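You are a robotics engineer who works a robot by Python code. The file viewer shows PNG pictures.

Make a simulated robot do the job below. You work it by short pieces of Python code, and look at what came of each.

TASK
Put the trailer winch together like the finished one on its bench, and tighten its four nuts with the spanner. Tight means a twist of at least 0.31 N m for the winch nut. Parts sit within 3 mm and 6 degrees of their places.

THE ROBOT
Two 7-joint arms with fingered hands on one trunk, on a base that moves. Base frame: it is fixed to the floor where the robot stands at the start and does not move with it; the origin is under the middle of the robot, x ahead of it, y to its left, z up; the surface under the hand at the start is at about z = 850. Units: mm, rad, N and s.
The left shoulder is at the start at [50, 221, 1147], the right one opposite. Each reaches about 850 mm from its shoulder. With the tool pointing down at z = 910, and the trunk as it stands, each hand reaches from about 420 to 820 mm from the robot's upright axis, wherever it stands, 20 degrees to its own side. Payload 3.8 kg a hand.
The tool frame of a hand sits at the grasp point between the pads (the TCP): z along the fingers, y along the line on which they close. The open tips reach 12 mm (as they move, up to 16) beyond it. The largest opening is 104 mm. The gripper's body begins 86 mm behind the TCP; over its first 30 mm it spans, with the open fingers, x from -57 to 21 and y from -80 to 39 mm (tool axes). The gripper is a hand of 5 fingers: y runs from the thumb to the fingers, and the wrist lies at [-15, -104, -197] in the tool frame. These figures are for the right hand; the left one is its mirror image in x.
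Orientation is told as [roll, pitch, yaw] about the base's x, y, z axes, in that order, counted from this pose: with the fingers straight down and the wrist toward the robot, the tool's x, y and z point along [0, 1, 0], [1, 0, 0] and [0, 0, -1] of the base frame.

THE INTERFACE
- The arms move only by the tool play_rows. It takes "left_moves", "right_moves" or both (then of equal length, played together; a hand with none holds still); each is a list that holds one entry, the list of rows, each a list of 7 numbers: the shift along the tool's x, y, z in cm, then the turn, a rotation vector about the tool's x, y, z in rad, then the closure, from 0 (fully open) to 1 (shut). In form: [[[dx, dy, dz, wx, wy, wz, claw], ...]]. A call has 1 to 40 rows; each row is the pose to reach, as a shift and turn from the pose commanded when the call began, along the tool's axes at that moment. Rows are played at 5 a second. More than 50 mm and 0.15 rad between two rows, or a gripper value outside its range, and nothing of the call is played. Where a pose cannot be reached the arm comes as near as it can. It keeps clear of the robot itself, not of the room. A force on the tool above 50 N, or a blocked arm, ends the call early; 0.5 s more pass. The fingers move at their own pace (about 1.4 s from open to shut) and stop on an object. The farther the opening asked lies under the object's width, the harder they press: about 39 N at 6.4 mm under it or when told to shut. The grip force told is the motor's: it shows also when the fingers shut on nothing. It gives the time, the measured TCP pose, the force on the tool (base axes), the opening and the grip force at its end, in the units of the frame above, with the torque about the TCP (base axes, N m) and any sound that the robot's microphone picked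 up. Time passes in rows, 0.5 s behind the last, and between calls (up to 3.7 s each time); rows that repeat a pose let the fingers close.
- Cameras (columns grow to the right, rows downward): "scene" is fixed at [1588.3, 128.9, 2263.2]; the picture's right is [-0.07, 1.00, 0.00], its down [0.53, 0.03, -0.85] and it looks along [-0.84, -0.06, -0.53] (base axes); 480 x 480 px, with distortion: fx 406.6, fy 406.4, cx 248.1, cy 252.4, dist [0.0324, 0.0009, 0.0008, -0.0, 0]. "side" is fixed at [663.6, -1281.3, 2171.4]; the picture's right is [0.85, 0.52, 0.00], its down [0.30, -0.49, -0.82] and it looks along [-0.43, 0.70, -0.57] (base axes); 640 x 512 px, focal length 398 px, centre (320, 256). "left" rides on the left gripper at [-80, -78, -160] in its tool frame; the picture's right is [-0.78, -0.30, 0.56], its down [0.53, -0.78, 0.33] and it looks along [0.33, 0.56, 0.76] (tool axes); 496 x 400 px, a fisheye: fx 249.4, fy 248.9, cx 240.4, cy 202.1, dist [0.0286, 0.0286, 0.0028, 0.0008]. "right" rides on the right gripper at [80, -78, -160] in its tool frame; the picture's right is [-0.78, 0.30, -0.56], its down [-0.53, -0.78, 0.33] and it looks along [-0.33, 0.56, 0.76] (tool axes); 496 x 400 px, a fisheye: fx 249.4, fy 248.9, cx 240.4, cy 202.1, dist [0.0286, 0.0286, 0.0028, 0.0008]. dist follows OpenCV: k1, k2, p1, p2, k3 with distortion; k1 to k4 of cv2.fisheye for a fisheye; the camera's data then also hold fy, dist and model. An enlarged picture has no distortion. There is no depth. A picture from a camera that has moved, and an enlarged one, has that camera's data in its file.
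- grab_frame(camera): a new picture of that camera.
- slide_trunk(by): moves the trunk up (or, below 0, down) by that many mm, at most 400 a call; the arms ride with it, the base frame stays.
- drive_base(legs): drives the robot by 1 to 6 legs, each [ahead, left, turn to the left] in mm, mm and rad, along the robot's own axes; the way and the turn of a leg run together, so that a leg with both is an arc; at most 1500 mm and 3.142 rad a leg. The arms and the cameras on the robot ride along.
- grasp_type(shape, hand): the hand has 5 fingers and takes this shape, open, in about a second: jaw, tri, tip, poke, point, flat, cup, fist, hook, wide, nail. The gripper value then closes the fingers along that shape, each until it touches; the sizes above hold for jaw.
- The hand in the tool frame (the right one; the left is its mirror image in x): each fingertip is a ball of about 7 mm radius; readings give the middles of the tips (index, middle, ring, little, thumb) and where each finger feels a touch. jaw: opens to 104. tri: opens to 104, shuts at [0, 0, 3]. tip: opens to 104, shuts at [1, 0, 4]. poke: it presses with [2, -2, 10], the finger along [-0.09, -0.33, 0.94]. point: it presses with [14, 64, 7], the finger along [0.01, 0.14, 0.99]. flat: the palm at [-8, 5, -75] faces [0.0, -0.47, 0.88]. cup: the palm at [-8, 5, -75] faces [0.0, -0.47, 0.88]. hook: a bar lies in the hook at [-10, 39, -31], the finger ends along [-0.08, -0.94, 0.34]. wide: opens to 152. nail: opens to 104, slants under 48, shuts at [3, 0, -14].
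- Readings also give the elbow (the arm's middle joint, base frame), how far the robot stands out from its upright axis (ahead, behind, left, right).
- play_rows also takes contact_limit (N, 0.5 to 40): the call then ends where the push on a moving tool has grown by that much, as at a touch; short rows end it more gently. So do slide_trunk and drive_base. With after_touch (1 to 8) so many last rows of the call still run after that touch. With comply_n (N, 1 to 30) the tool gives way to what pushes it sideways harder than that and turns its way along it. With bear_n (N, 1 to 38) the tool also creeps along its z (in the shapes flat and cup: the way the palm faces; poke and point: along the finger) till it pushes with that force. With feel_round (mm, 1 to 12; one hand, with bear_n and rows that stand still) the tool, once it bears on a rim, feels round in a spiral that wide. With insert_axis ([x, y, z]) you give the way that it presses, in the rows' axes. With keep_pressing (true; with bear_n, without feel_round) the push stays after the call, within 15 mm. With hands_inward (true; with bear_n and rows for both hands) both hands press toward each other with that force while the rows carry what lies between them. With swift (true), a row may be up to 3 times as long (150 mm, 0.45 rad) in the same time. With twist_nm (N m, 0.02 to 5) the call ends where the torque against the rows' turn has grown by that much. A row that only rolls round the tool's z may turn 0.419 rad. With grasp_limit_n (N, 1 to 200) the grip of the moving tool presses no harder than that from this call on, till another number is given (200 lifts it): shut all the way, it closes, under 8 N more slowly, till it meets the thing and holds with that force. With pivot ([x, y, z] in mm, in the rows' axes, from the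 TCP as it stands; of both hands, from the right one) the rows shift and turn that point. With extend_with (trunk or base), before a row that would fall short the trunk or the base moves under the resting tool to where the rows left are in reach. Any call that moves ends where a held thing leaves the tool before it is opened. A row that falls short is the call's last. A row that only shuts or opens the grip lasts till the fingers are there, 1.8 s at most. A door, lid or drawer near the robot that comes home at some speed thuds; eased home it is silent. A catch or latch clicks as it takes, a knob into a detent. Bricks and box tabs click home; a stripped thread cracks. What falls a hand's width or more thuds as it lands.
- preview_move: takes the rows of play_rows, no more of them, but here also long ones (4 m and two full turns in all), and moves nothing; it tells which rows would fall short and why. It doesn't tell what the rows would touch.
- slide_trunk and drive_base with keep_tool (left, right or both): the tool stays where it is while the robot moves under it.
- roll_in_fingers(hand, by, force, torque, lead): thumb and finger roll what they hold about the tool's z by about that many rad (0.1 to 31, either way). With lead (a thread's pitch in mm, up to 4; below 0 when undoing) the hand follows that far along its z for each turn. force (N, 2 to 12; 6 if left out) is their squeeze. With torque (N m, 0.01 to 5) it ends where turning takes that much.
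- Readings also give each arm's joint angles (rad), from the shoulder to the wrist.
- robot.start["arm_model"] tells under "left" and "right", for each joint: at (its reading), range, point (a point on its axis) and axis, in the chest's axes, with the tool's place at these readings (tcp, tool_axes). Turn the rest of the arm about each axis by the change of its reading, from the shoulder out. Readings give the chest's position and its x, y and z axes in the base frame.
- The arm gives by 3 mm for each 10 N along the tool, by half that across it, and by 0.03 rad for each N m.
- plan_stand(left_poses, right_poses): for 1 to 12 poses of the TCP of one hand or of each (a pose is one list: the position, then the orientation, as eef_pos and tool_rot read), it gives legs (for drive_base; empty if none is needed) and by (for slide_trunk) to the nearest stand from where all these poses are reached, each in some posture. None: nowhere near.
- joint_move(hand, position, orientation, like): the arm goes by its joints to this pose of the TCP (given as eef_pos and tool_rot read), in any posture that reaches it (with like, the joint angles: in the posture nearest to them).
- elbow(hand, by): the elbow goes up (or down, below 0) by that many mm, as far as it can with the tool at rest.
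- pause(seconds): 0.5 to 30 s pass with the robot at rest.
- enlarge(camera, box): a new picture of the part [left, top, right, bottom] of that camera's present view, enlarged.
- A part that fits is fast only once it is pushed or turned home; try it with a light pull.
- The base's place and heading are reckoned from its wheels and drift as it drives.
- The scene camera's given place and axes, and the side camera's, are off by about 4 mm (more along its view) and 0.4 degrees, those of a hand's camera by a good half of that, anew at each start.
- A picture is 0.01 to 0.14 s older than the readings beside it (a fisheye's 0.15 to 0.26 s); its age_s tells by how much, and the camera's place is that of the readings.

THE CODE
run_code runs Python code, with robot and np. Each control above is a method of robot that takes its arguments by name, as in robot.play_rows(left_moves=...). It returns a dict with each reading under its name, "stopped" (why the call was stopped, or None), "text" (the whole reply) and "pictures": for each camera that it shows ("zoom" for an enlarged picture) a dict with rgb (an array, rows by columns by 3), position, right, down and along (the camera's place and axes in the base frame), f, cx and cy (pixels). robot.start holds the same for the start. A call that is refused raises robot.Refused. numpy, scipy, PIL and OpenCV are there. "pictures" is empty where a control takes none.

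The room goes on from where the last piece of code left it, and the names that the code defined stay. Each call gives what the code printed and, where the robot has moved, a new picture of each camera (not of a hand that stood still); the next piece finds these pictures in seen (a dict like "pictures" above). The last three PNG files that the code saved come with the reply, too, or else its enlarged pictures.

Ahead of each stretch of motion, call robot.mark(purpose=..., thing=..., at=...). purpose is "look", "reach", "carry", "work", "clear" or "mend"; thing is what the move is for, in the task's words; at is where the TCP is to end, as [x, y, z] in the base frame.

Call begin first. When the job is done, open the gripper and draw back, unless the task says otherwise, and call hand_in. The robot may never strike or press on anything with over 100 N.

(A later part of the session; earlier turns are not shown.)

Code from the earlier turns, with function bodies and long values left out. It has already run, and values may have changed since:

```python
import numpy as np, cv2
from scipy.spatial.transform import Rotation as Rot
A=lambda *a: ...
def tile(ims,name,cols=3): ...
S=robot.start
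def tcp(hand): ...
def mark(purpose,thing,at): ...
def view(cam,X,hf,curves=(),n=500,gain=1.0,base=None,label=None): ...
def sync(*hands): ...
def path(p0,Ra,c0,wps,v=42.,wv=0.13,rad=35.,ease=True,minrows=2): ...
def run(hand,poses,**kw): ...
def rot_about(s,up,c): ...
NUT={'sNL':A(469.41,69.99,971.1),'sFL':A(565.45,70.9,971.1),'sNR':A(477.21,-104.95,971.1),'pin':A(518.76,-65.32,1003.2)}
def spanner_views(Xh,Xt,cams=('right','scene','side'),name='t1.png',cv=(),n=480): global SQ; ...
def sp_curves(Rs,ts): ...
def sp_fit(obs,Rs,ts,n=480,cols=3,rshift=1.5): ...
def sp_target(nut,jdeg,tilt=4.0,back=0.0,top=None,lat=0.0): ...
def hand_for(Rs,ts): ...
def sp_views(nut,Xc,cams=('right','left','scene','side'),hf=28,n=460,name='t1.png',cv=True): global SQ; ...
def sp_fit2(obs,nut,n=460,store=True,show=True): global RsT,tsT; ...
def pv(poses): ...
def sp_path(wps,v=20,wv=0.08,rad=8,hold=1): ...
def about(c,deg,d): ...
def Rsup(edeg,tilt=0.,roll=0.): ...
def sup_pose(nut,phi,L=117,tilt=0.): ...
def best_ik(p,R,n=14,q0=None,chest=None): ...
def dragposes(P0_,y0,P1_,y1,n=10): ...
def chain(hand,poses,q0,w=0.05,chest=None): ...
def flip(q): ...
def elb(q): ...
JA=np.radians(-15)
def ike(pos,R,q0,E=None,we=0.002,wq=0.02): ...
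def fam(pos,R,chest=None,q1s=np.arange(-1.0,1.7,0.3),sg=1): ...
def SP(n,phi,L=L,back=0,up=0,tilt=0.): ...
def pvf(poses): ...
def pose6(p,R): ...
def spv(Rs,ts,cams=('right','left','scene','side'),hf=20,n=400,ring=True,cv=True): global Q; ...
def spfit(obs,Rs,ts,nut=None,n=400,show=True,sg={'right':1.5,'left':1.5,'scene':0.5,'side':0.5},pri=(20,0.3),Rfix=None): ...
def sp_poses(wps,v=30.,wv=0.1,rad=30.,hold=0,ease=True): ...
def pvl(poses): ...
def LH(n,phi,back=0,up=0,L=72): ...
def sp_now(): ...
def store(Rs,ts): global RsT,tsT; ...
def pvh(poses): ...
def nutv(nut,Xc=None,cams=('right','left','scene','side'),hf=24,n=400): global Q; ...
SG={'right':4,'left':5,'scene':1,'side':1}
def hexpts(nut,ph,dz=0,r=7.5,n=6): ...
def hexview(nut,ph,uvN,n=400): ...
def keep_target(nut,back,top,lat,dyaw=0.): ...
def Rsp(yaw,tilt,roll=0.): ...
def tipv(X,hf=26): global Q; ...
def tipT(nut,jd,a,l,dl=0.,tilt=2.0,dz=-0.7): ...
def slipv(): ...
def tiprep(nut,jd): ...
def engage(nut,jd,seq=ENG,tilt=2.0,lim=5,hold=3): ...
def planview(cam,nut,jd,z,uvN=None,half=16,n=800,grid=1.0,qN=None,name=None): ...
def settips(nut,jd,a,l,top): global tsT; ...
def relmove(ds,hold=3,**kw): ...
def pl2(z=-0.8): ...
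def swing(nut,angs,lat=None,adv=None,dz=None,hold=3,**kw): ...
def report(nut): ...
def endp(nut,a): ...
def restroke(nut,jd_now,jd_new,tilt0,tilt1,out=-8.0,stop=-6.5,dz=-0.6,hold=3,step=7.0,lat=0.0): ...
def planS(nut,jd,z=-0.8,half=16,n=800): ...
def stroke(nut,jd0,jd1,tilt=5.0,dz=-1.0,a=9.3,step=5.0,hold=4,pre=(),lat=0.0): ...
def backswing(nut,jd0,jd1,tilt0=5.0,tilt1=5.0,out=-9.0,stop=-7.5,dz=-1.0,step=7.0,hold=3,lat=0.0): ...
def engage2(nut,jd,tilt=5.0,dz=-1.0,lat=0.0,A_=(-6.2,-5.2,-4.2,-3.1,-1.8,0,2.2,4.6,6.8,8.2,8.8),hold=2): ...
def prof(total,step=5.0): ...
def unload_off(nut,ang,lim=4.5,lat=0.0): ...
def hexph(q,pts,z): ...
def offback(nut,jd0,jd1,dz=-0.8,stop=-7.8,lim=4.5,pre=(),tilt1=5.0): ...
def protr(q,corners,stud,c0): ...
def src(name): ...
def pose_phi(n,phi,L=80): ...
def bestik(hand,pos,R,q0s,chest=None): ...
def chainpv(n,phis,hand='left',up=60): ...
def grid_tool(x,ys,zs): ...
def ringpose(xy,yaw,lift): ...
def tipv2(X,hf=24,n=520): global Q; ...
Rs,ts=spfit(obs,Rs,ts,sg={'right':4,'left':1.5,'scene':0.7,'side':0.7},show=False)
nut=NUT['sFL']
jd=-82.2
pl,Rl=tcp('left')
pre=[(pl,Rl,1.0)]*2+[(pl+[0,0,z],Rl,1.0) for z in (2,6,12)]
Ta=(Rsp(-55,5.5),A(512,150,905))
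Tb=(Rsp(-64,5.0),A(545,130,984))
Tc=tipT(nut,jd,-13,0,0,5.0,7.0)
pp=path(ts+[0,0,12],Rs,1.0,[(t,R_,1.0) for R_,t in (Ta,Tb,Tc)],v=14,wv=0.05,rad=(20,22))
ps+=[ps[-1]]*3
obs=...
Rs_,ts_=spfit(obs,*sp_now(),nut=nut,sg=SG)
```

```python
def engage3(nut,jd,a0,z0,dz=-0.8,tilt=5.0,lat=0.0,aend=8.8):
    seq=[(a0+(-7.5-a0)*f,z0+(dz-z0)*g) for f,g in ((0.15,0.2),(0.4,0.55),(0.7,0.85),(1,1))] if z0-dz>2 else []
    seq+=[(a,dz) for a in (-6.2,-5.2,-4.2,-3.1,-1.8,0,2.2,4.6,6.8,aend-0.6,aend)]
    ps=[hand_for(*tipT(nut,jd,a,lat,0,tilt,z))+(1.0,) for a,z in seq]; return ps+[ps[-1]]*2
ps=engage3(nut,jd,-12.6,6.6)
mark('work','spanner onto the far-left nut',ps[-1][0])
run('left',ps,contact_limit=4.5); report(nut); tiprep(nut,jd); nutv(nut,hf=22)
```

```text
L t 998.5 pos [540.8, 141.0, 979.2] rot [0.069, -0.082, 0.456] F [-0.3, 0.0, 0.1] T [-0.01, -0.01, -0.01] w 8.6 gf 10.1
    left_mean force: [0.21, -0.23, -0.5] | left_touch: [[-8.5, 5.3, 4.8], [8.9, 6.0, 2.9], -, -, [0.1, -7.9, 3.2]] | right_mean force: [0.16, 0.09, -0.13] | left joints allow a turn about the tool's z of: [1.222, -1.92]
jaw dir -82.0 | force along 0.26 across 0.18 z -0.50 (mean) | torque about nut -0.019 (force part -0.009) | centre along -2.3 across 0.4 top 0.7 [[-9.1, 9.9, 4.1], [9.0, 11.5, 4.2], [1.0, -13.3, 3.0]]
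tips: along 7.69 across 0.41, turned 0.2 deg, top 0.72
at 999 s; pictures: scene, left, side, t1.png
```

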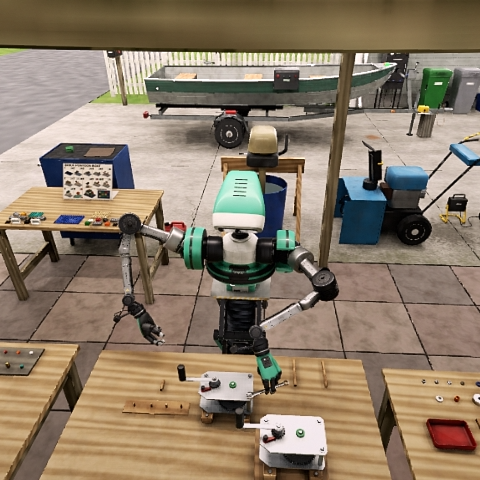

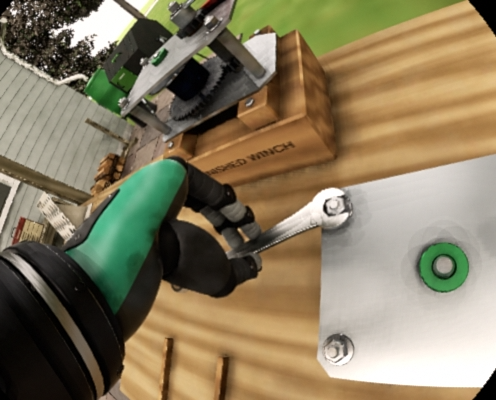

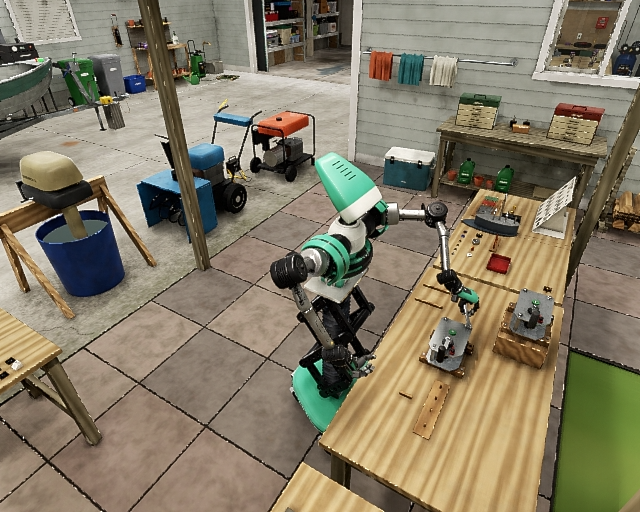

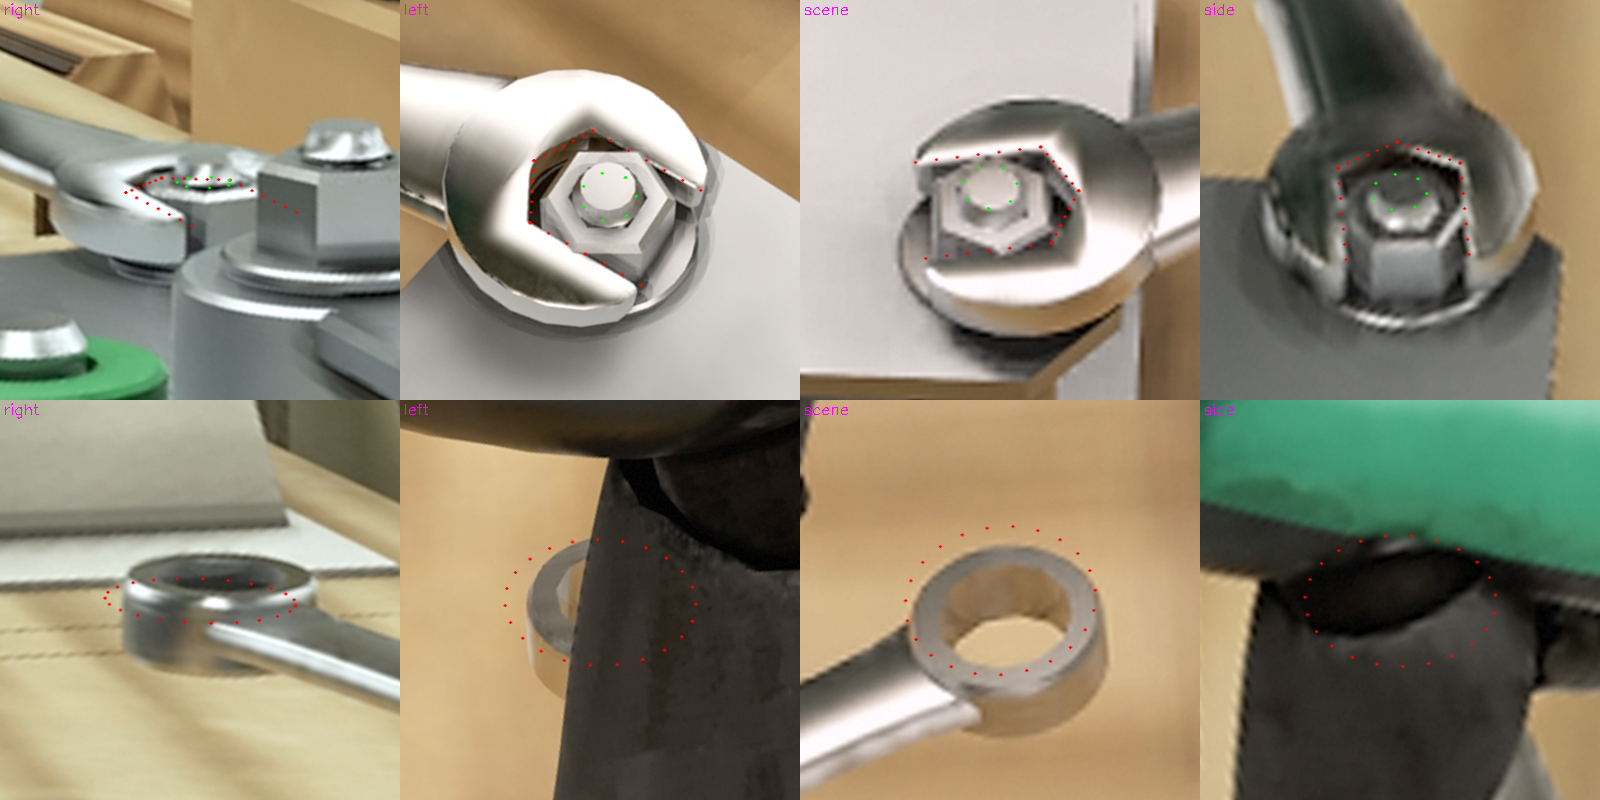

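```python
mark('work','far-left nut (tighten with the spanner)',endp(nut,-66))
jn=swing(nut,prof(-66),adv=[0.4,0.8,1.1],dz=[-0.3,-0.6],contact_limit=8,hold=5); nutv(nut,hf=22); slipv()
```

```text
L t 1003.3 pos [619.8, 121.6, 977.0] rot [0.07, -0.078, -0.695] F [0.7, 2.5, -0.5] T [0.02, -0.02, -0.03] w 8.9 gf 10.2
    left_mean force: [1.46, 2.15, -0.59] | left_touch: [[-8.2, 5.1, 4.1], [8.1, 6.2, 3.2], -, -, [-0.1, -7.8, 3.1]] | right_mean force: [0.09, -0.08, -0.11] | left joints allow a turn about the tool's z of: [0.0, 0.0]
jaw dir -148.0 | force along -2.38 across -1.05 z -0.59 (mean) | torque about nut 0.014 (force part 0.044) | centre along -1.9 across 0.5 top -1.0 [[-7.8, 9.2, 3.2], [9.0, 11.5, 4.2], [1.5, -14.4, 3.7]]
at 1003 s; pictures: scene, left, side, t1.png, t3.png
```

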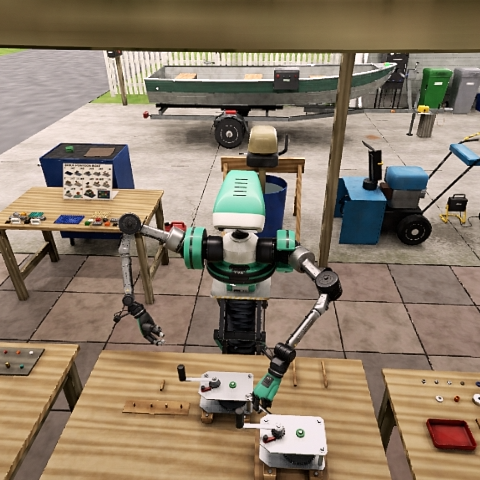

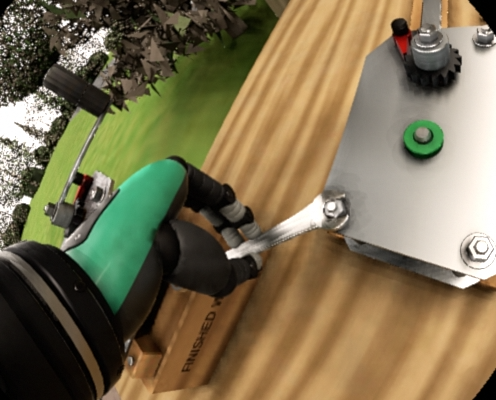

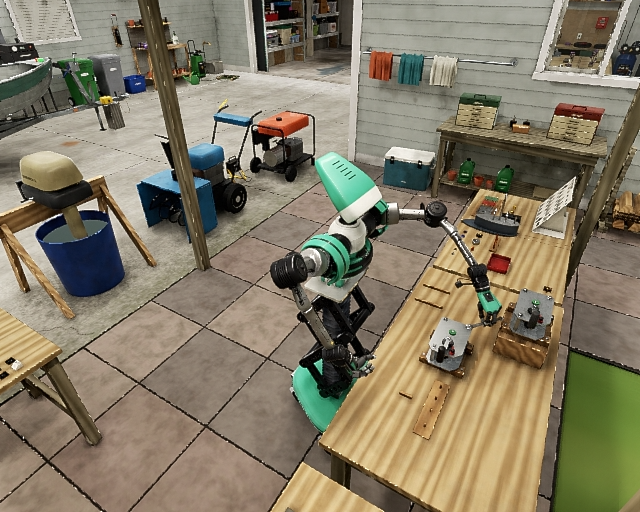

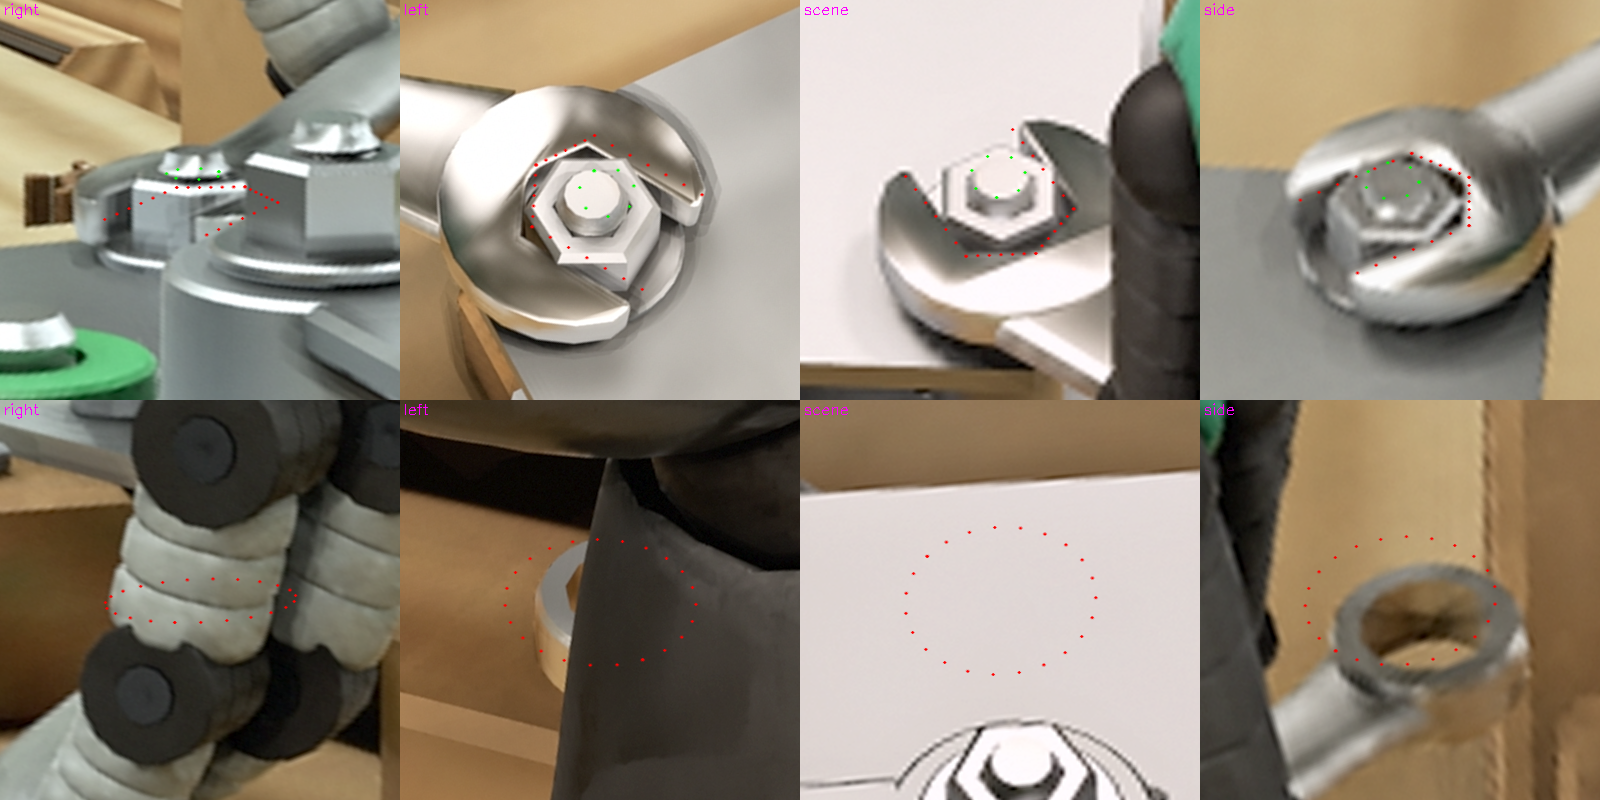

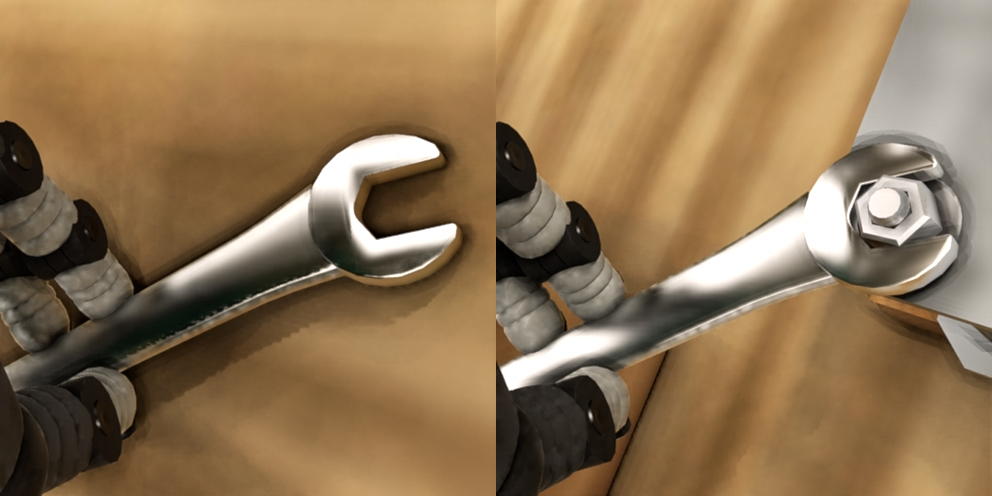

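```python
Rs,ts=sp_now(); ims=[]; Q={}
for c in ('right','left','scene','side'):
    im,q=view(c,nut+[0,0,-2],19,[],n=760,gain=1.3); ims.append(im); Q['head',c]=q
tile(ims[:2],'t1.png',2); tile(ims[2:],'t2.png',2)
p,R=tcp('left'); ims=[]
for c in ('right','left','side'):
    im,q=view(c,p+R@A(0,0,3),26,[],n=600,gain=1.4); ims.append(im)
tile(ims,'t3.png',3)
```

```text
at 1003 s; pictures: t1.png, t2.png, t3.png
```

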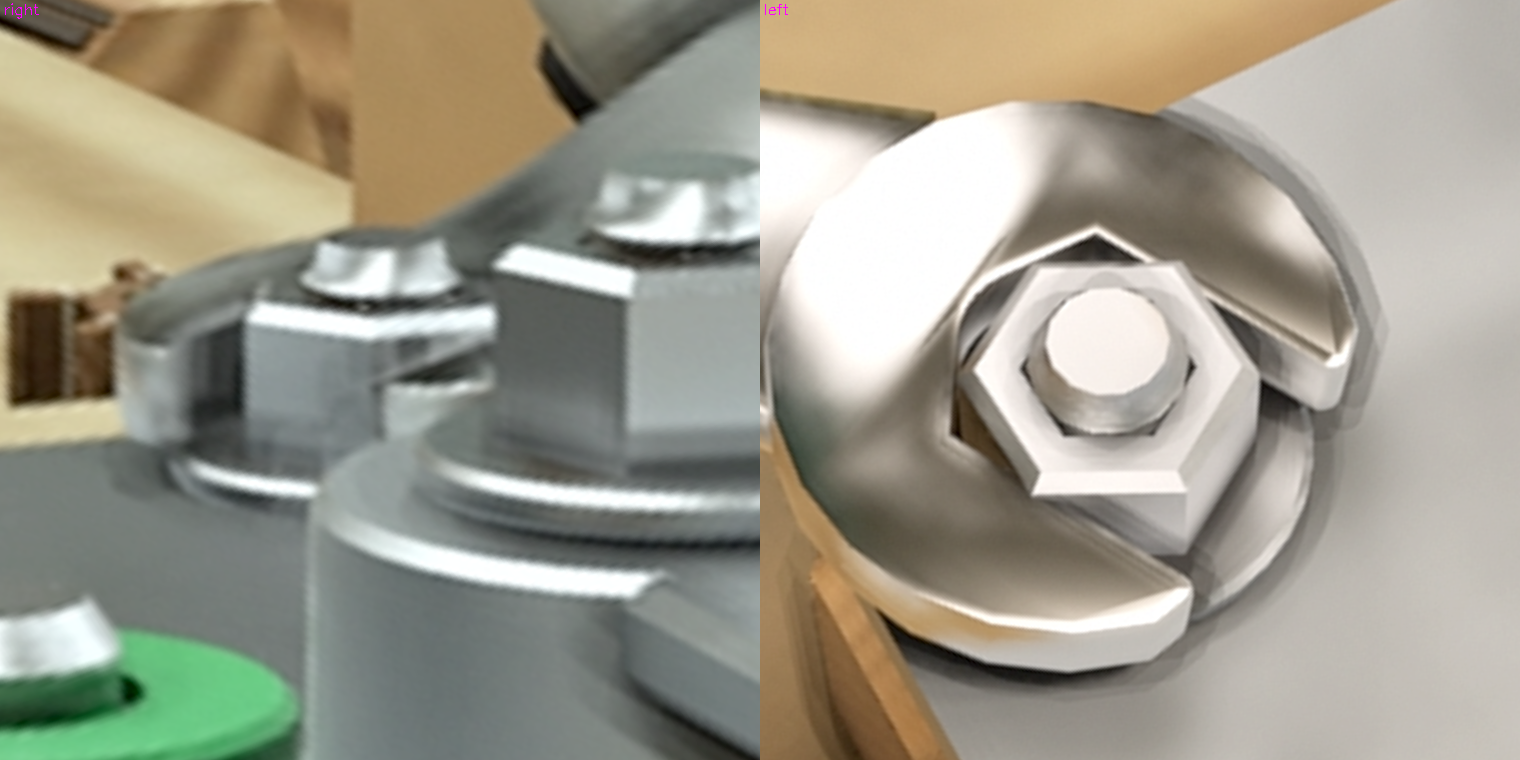

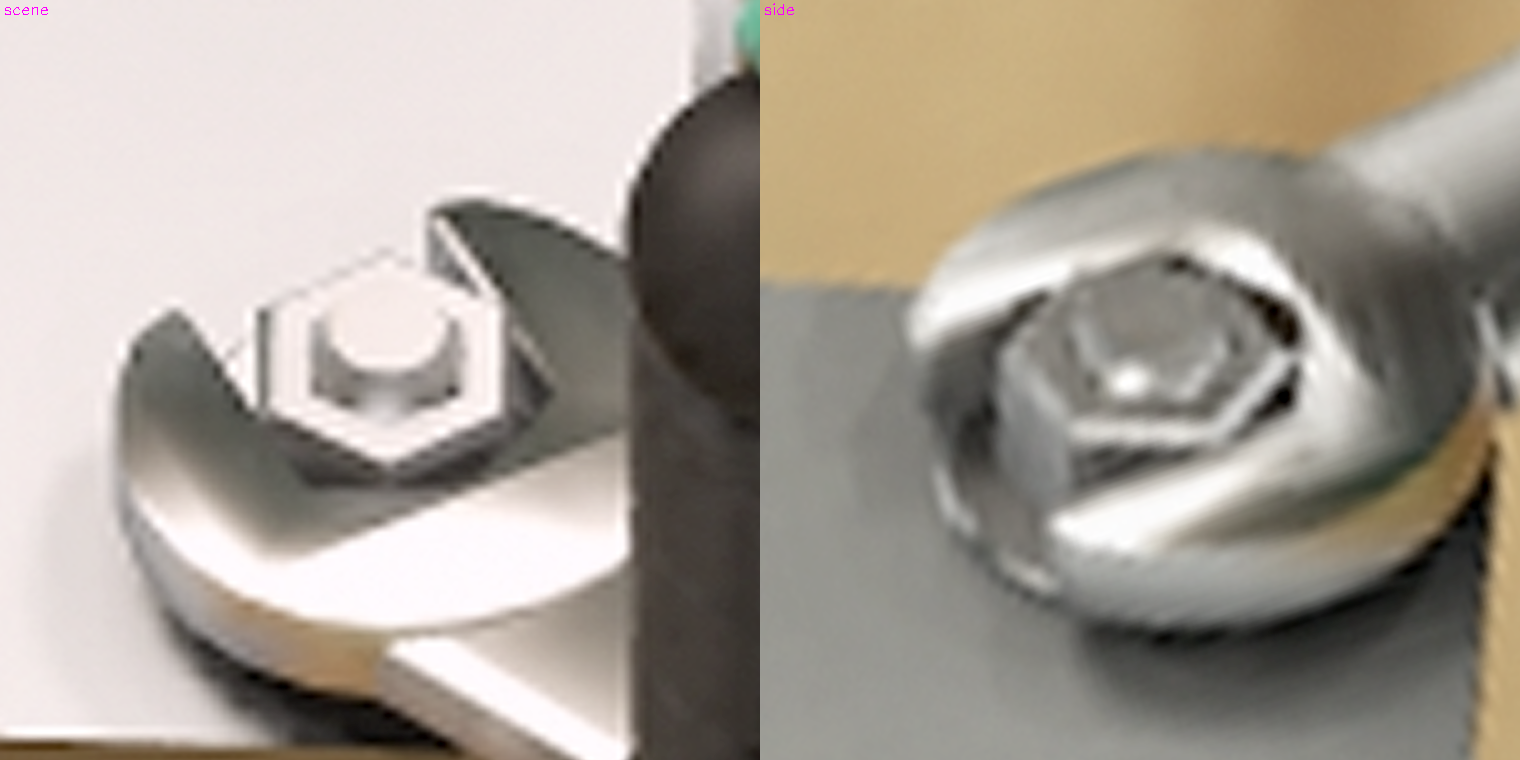

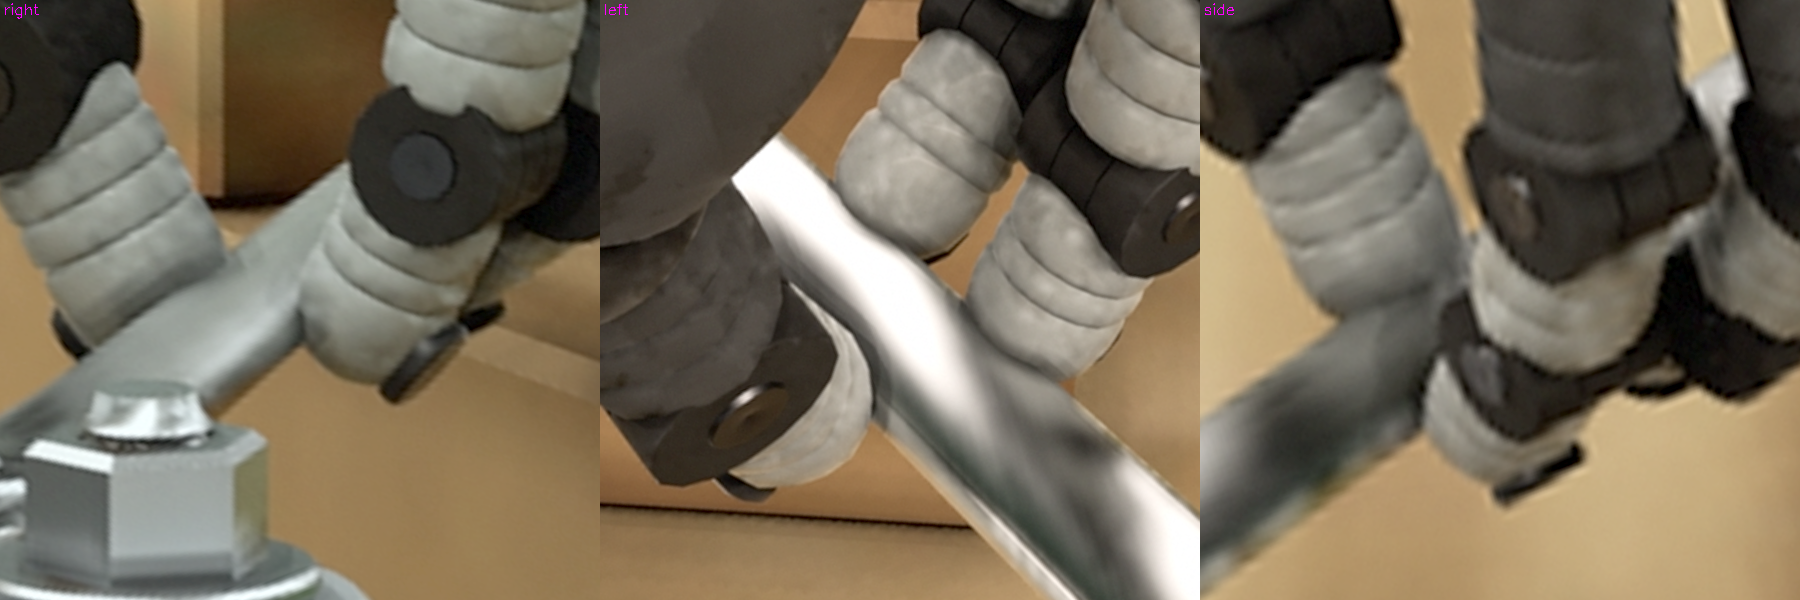

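```python
obs={'left':{'A':(576,362),'B':(426,588),'C':(337,228),'D':(188,436),'E':(198,312),'N':(348,341)},
'scene':{'A':(178,311),'B':(432,215),'D':(556,392),'C':(305,487),'N':(386,320)},
'side':{'A':(293,523),'B':(152,345),'D':(420,247),'E':(537,303),'C':(540,405),'N':(390,305)},
'right':{'B':(172,345),'A':(385,387),'N':(380,240)}}
Rs,ts=sp_now(); Rj=Rs@Rot.from_euler('z',JA).as_matrix(); print('model',ts,np.degrees(Rot.from_matrix(Rj).as_euler('ZYX')))
Rs_,ts_=spfit(obs,Rs,ts,nut=nut,sg=SG,n=760)
p,R=tcp('left'); print('in hand',R.T@(ts_-p),np.degrees(Rot.from_matrix(np.diag([-1,1,-1.])@R.T@Rs_).as_euler('ZYX')))
protr(Q['head','left'],[(201,374),(273,495),(426,494),(500,374),(424,262),(273,264)],(348,341),nut)
protr(Q['head','right'],[(248,322),(372,338)],(380,240),nut)
```

```text
model [567.31  71.52 970.07] [-147.98    4.89   -0.4 ]
jaw at [566.45  71.57 969.64] jaw dir,tilt(down+),roll [-149.7     5.29   -0.17] shank [-134.64    5.16    1.21] sd deg [0.95 0.91 0.5 ]
 res [3.8 3.8 2.6 0.5 6.3 0.6 1.8 1.4 0.8 1.6 0.6 3.  4.2 0.2 1.3 1.  0.5 2.1 1.3 0.7] view shifts [-1.6  0.3  0.2 -0.   0.4 -0.4  0.1 -2.5]
 along -1.20 across -0.07 top above nut top -1.46
in hand [-73.44  -9.7    1.88] [-5.11  0.84 -2.94]
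centre [565.67  72.5  970.58] phase 2.1 stud above chamfer foot 3.58 res 3.0
centre [565.64  71.23 972.71] phase 3.5 stud above chamfer foot 3.45 res 1.6
at 1003 s; pictures: none, as the robot has not moved
```

```python
jd=-88.0
p,R=tcp('left'); j=np.radians(-149.0); u=A(np.cos(j),np.sin(j),0)
ps=[(p-L*u+[0,0,z],R,1.0) for L,z in ((1,0),(2.5,0.2),(5,0.4),(8,0.5),(11.5,0.5),(15,0.5),(18,0.5),(19.5,0.5))]
ps+=backswing(nut,-148.0,jd,out=-11.5,stop=-7.8,dz=-0.8,step=7.0,hold=3)
mark('work','spanner off the far-left nut and back for the next stroke',ps[-1][0])
run('left',ps,contact_limit=4.5); sync('left'); print(S['left_fingertips']); tiprep(nut,jd); nutv(nut,hf=22); slipv()
```

```text
L t 1004.8 pos [621.2, 122.6, 978.2] rot [0.07, -0.08, -0.695] F [-0.1, 0.2, 0.1] T [-0.02, 0.03, -0.02] w 9.0 gf 10.2
STOPPED: stopped in row 5 (left hand): the force on the tool changed by as much as was asked; the commanded pose now lies on the row's line, as far along as the tool got
    left_touch: [[-7.9, 4.6, 3.6], [8.9, 5.9, 3.7], -, -, [-2.1, -8.1, 3.1]] | left joints allow a turn about the tool's z of: [0.0, 0.0] | stopped in row 5 (left hand): the force on the tool changed by as much as was asked; the commanded pose now lies on the row's line, as far along as the tool got
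[[-7.8, 9.2, 3.2], [9.0, 11.5, 4.2], [26.5, -4.2, -65.9], [36.8, -6.6, -70.8], [-0.6, -13.8, 3.0]]
tips: along 3.96 across -4.80, turned -59.9 deg, top 0.24
at 1005 s; pictures: scene, side, t1.png, t3.png
```

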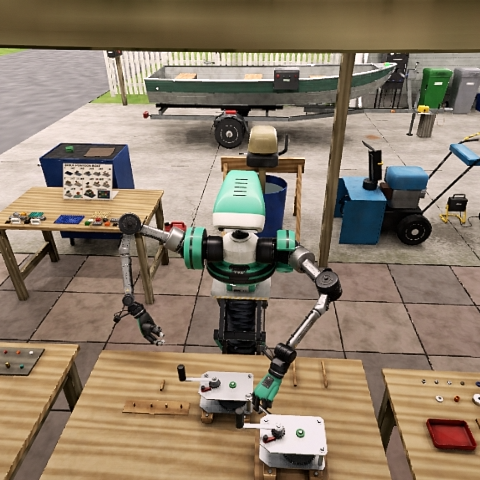

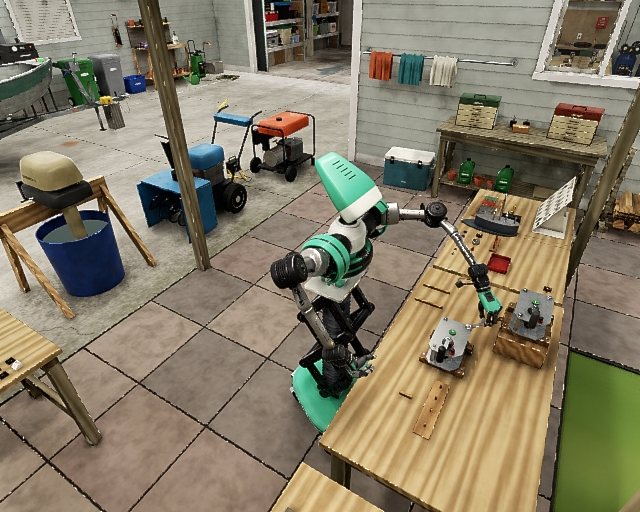

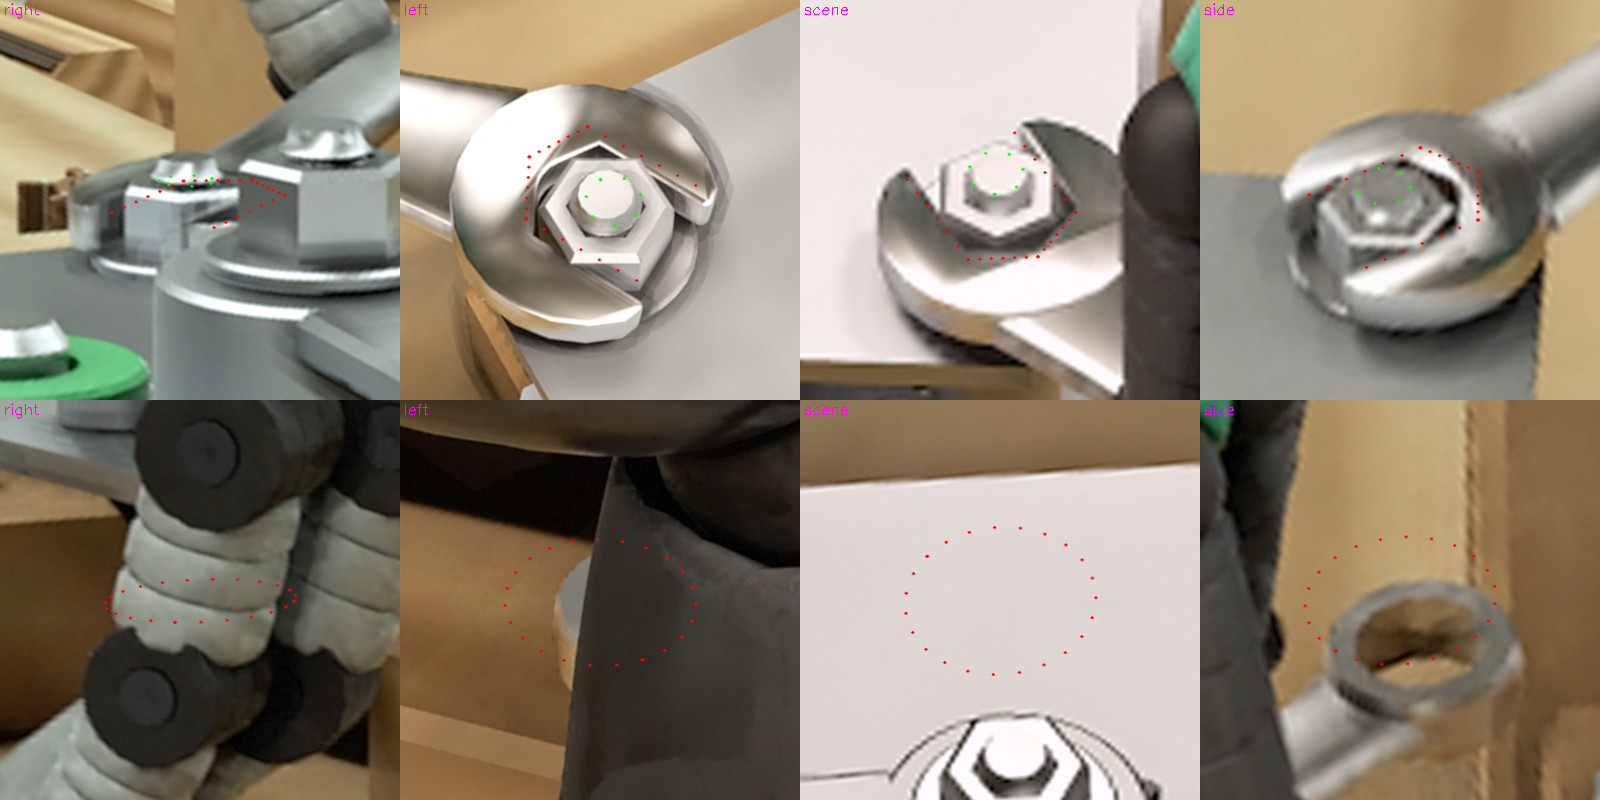

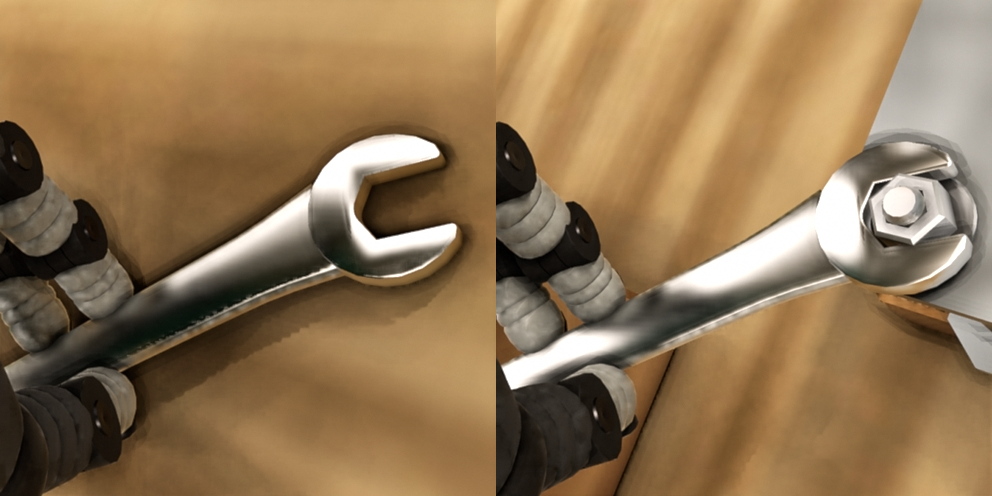

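```python
mark('work','spanner off the far-left nut',endp(nut,3)+19*A(np.cos(0.58),np.sin(0.58),0))
jn=swing(nut,[1.5,2.6,3.2,3.2,3.4,3.5,3.5,3.5,3.5,3.5],adv=[0,0,-0.6,-2,-4.2,-7,-10.5,-14,-17,-18.5],contact_limit=4.0,hold=2)
nutv(nut,hf=22); slipv()
```

```text
L t 1007.5 pos [633.2, 136.4, 978.2] rot [0.067, -0.079, -0.638] F [-0.9, -0.3, -0.9] T [0.0, 0.0, -0.02] w 8.4 gf 10.3
    left_mean force: [0.14, -0.16, -0.75] | left_touch: [[-8.4, 5.3, 4.2], [8.8, 6.2, 3.7], -, -, [-1.2, -7.8, 3.1]] | right_mean force: [0.23, 0.16, -0.03] | left joints allow a turn about the tool's z of: [0.0, 0.0]
jaw dir -144.6 | force along -0.02 across 0.21 z -0.75 (mean) | torque about nut -0.040 (force part -0.020) | centre along -22.4 across 0.5 top -0.3 [[-9.2, 10.1, 4.6], [9.0, 11.5, 4.2], [0.4, -14.9, 3.5]]
at 1007 s; pictures: scene, left, side, t1.png, t3.png
```

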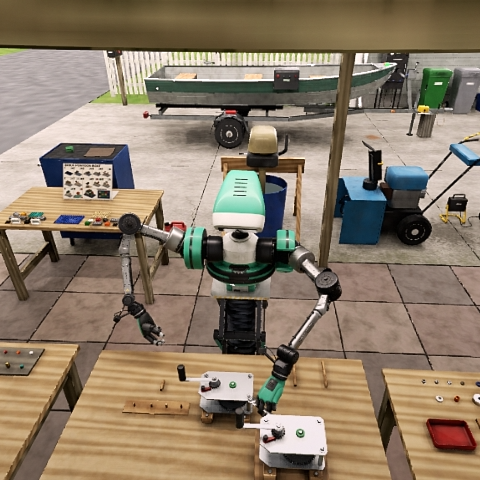

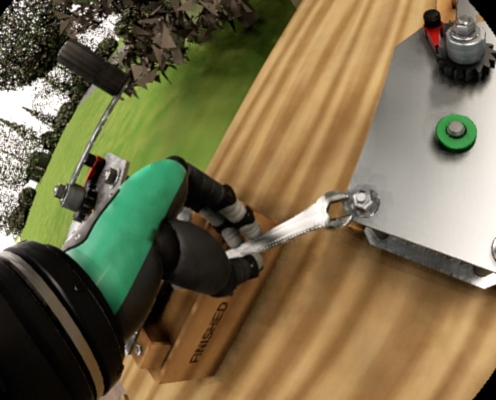

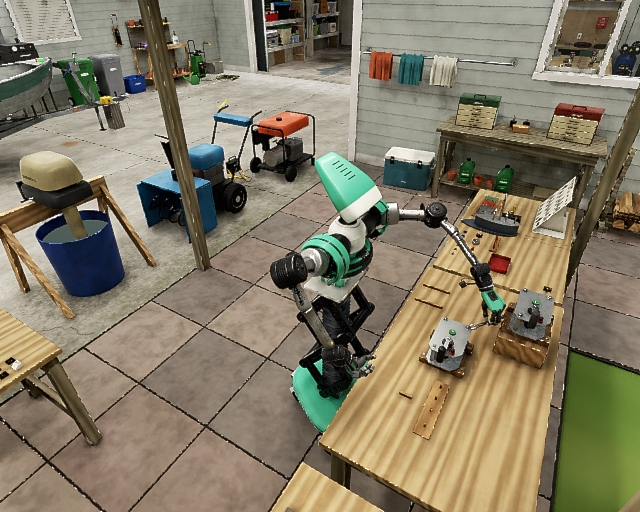

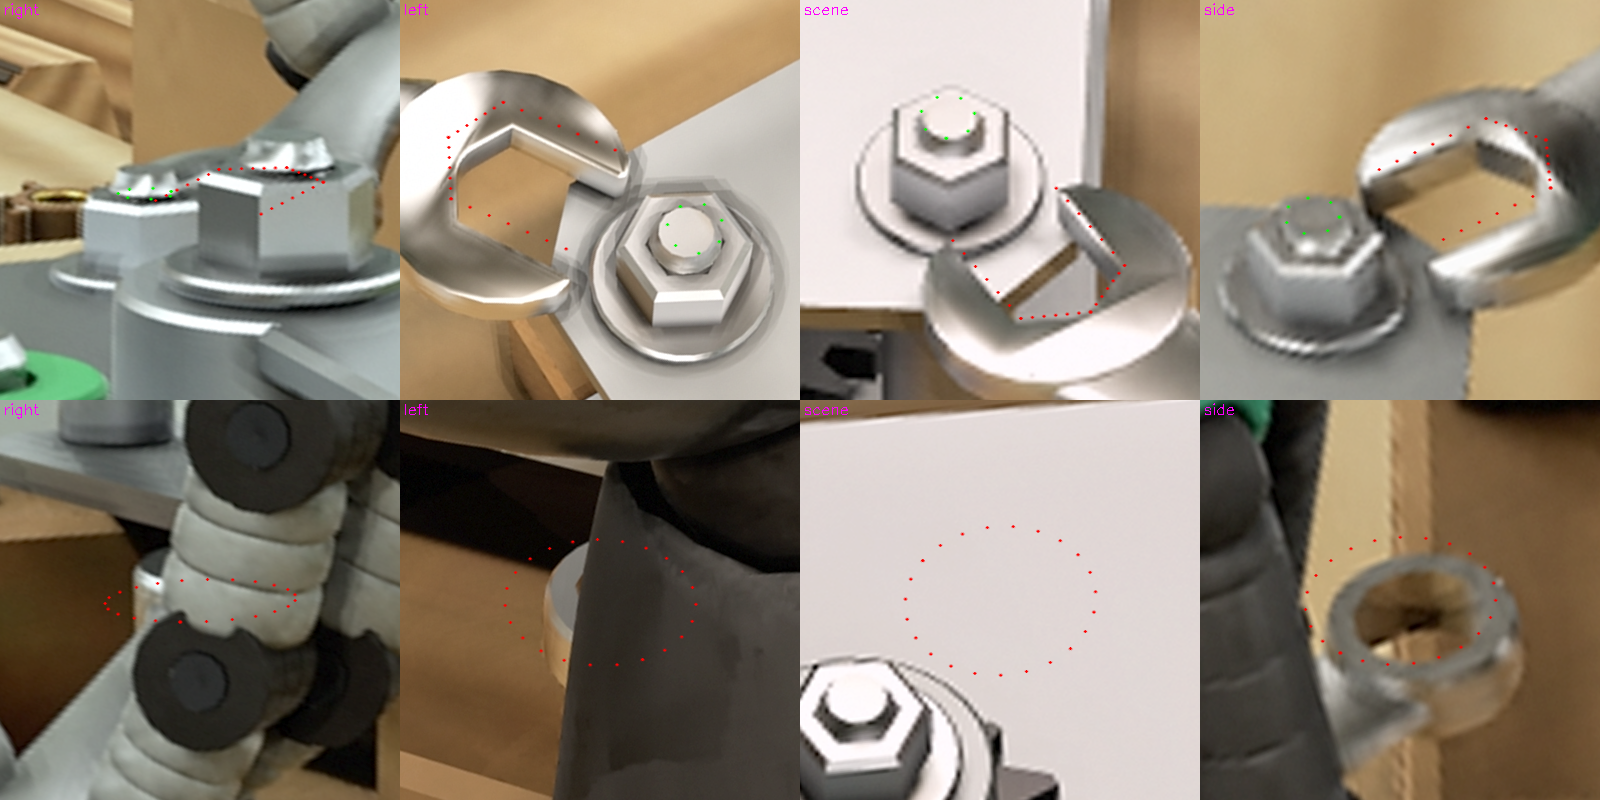

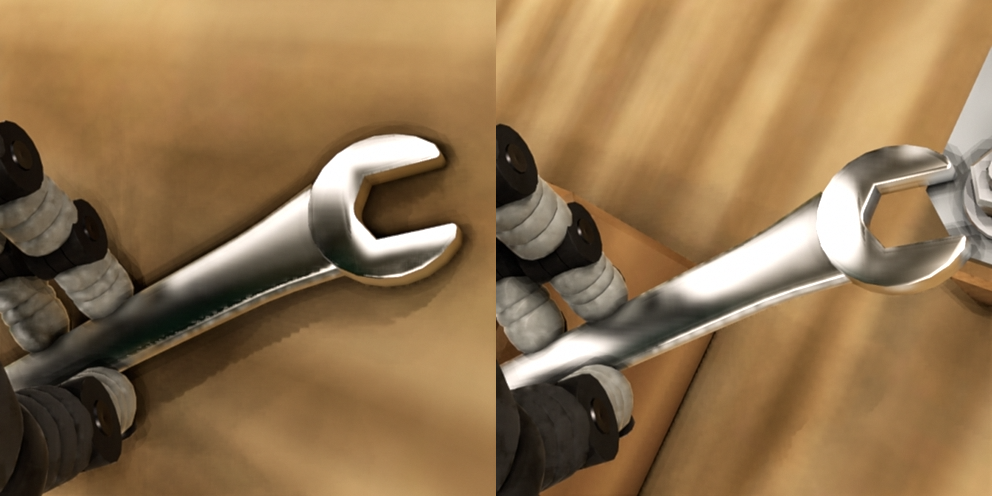

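```python
obs={'left':{'A':(624,176),'B':(567,283),'C':(513,128),'D':(456,226),'E':(456,164),'N':(686,232)},
'scene':{'B':(1060,189),'D':(1124,268),'E':(1094,312),'C':(1016,320),'A':(954,251),'N':(949,114)},
'side':{'B':(1361,188),'D':(1476,139),'E':(1538,163),'C':(1543,214),'A':(1430,264),'N':(1316,220),'R':(1423,614)}}
Rs_,ts_=spfit(obs,*sp_now(),nut=nut,sg=SG,show=False); store(Rs_,ts_)
ph=hexph(Q['head','left'],[(253,196),(322,193),(352,243),(323,301),(252,302),(217,253)],nut[2]-0.7)
Rj=Rs_@Rot.from_euler('z',JA).as_matrix(); j0=np.degrees(Rot.from_matrix(Rj).as_euler('ZYX'))[0]
jd=-88.0
ps=backswing(nut,j0,jd,out=-11.5,stop=-8.2,dz=0.0,step=7.0,hold=3); print(np.round(ps[0][0]-tcp('left')[0],1))
mark('work','spanner back for the next stroke on the far-left nut',ps[-1][0])
run('left',ps); sync('left'); print(S['left_fingertips']); tiprep(nut,jd); nutv(nut,hf=22)
```

```text
jaw at [582.05  83.09 967.89] jaw dir,tilt(down+),roll [-146.61    6.2    -1.2 ] shank [-131.52    6.3     0.45] sd deg [0.93 1.04 0.32]
 res [6.4 3.4 2.5 1.2 0.7 1.8 0.8 0.3 3.1 1.1 4.8 1.  3.6 0.7 1.3 2.6 0.6 1.4 0.3] view shifts [-0.7  0.5  0.3 -0.   0.8  0.2]
 along -20.56 across -1.04 top above nut top -3.21
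in hand: jaw [-74.56 -10.56   4.27] ZYX [-5.4   2.11 -3.71] pinch in spanner [-70.57   1.68  -2.27]
centre [565.17  71.95] r 7.43 phase 0.1 res 0.52
[-1.5  2.8  1.3]
L t 1010.1 pos [549.5, 163.0, 979.7] rot [0.037, -0.096, 0.342] F [0.2, 0.2, -0.4] T [0.0, -0.02, -0.01] w 0.0 gf 3.0
STOPPED: stopped in row 12 (left hand): the held thing left the tool; the commanded pose is now the measured one
    left joints allow a turn about the tool's z of: [0.873, -2.269] | stopped in row 12 (left hand): the held thing left the tool; the commanded pose is now the measured one
[[-9.2, 4.2, 4.7], [8.9, 4.7, 3.4], [24.8, -8.7, -55.8], [36.1, -9.0, -62.0], [-0.1, -6.6, 2.9]]
tips: along -9.88 across 0.29, turned -2.4 deg, top 0.40
at 1010 s; pictures: scene, left, side, t1.png
```

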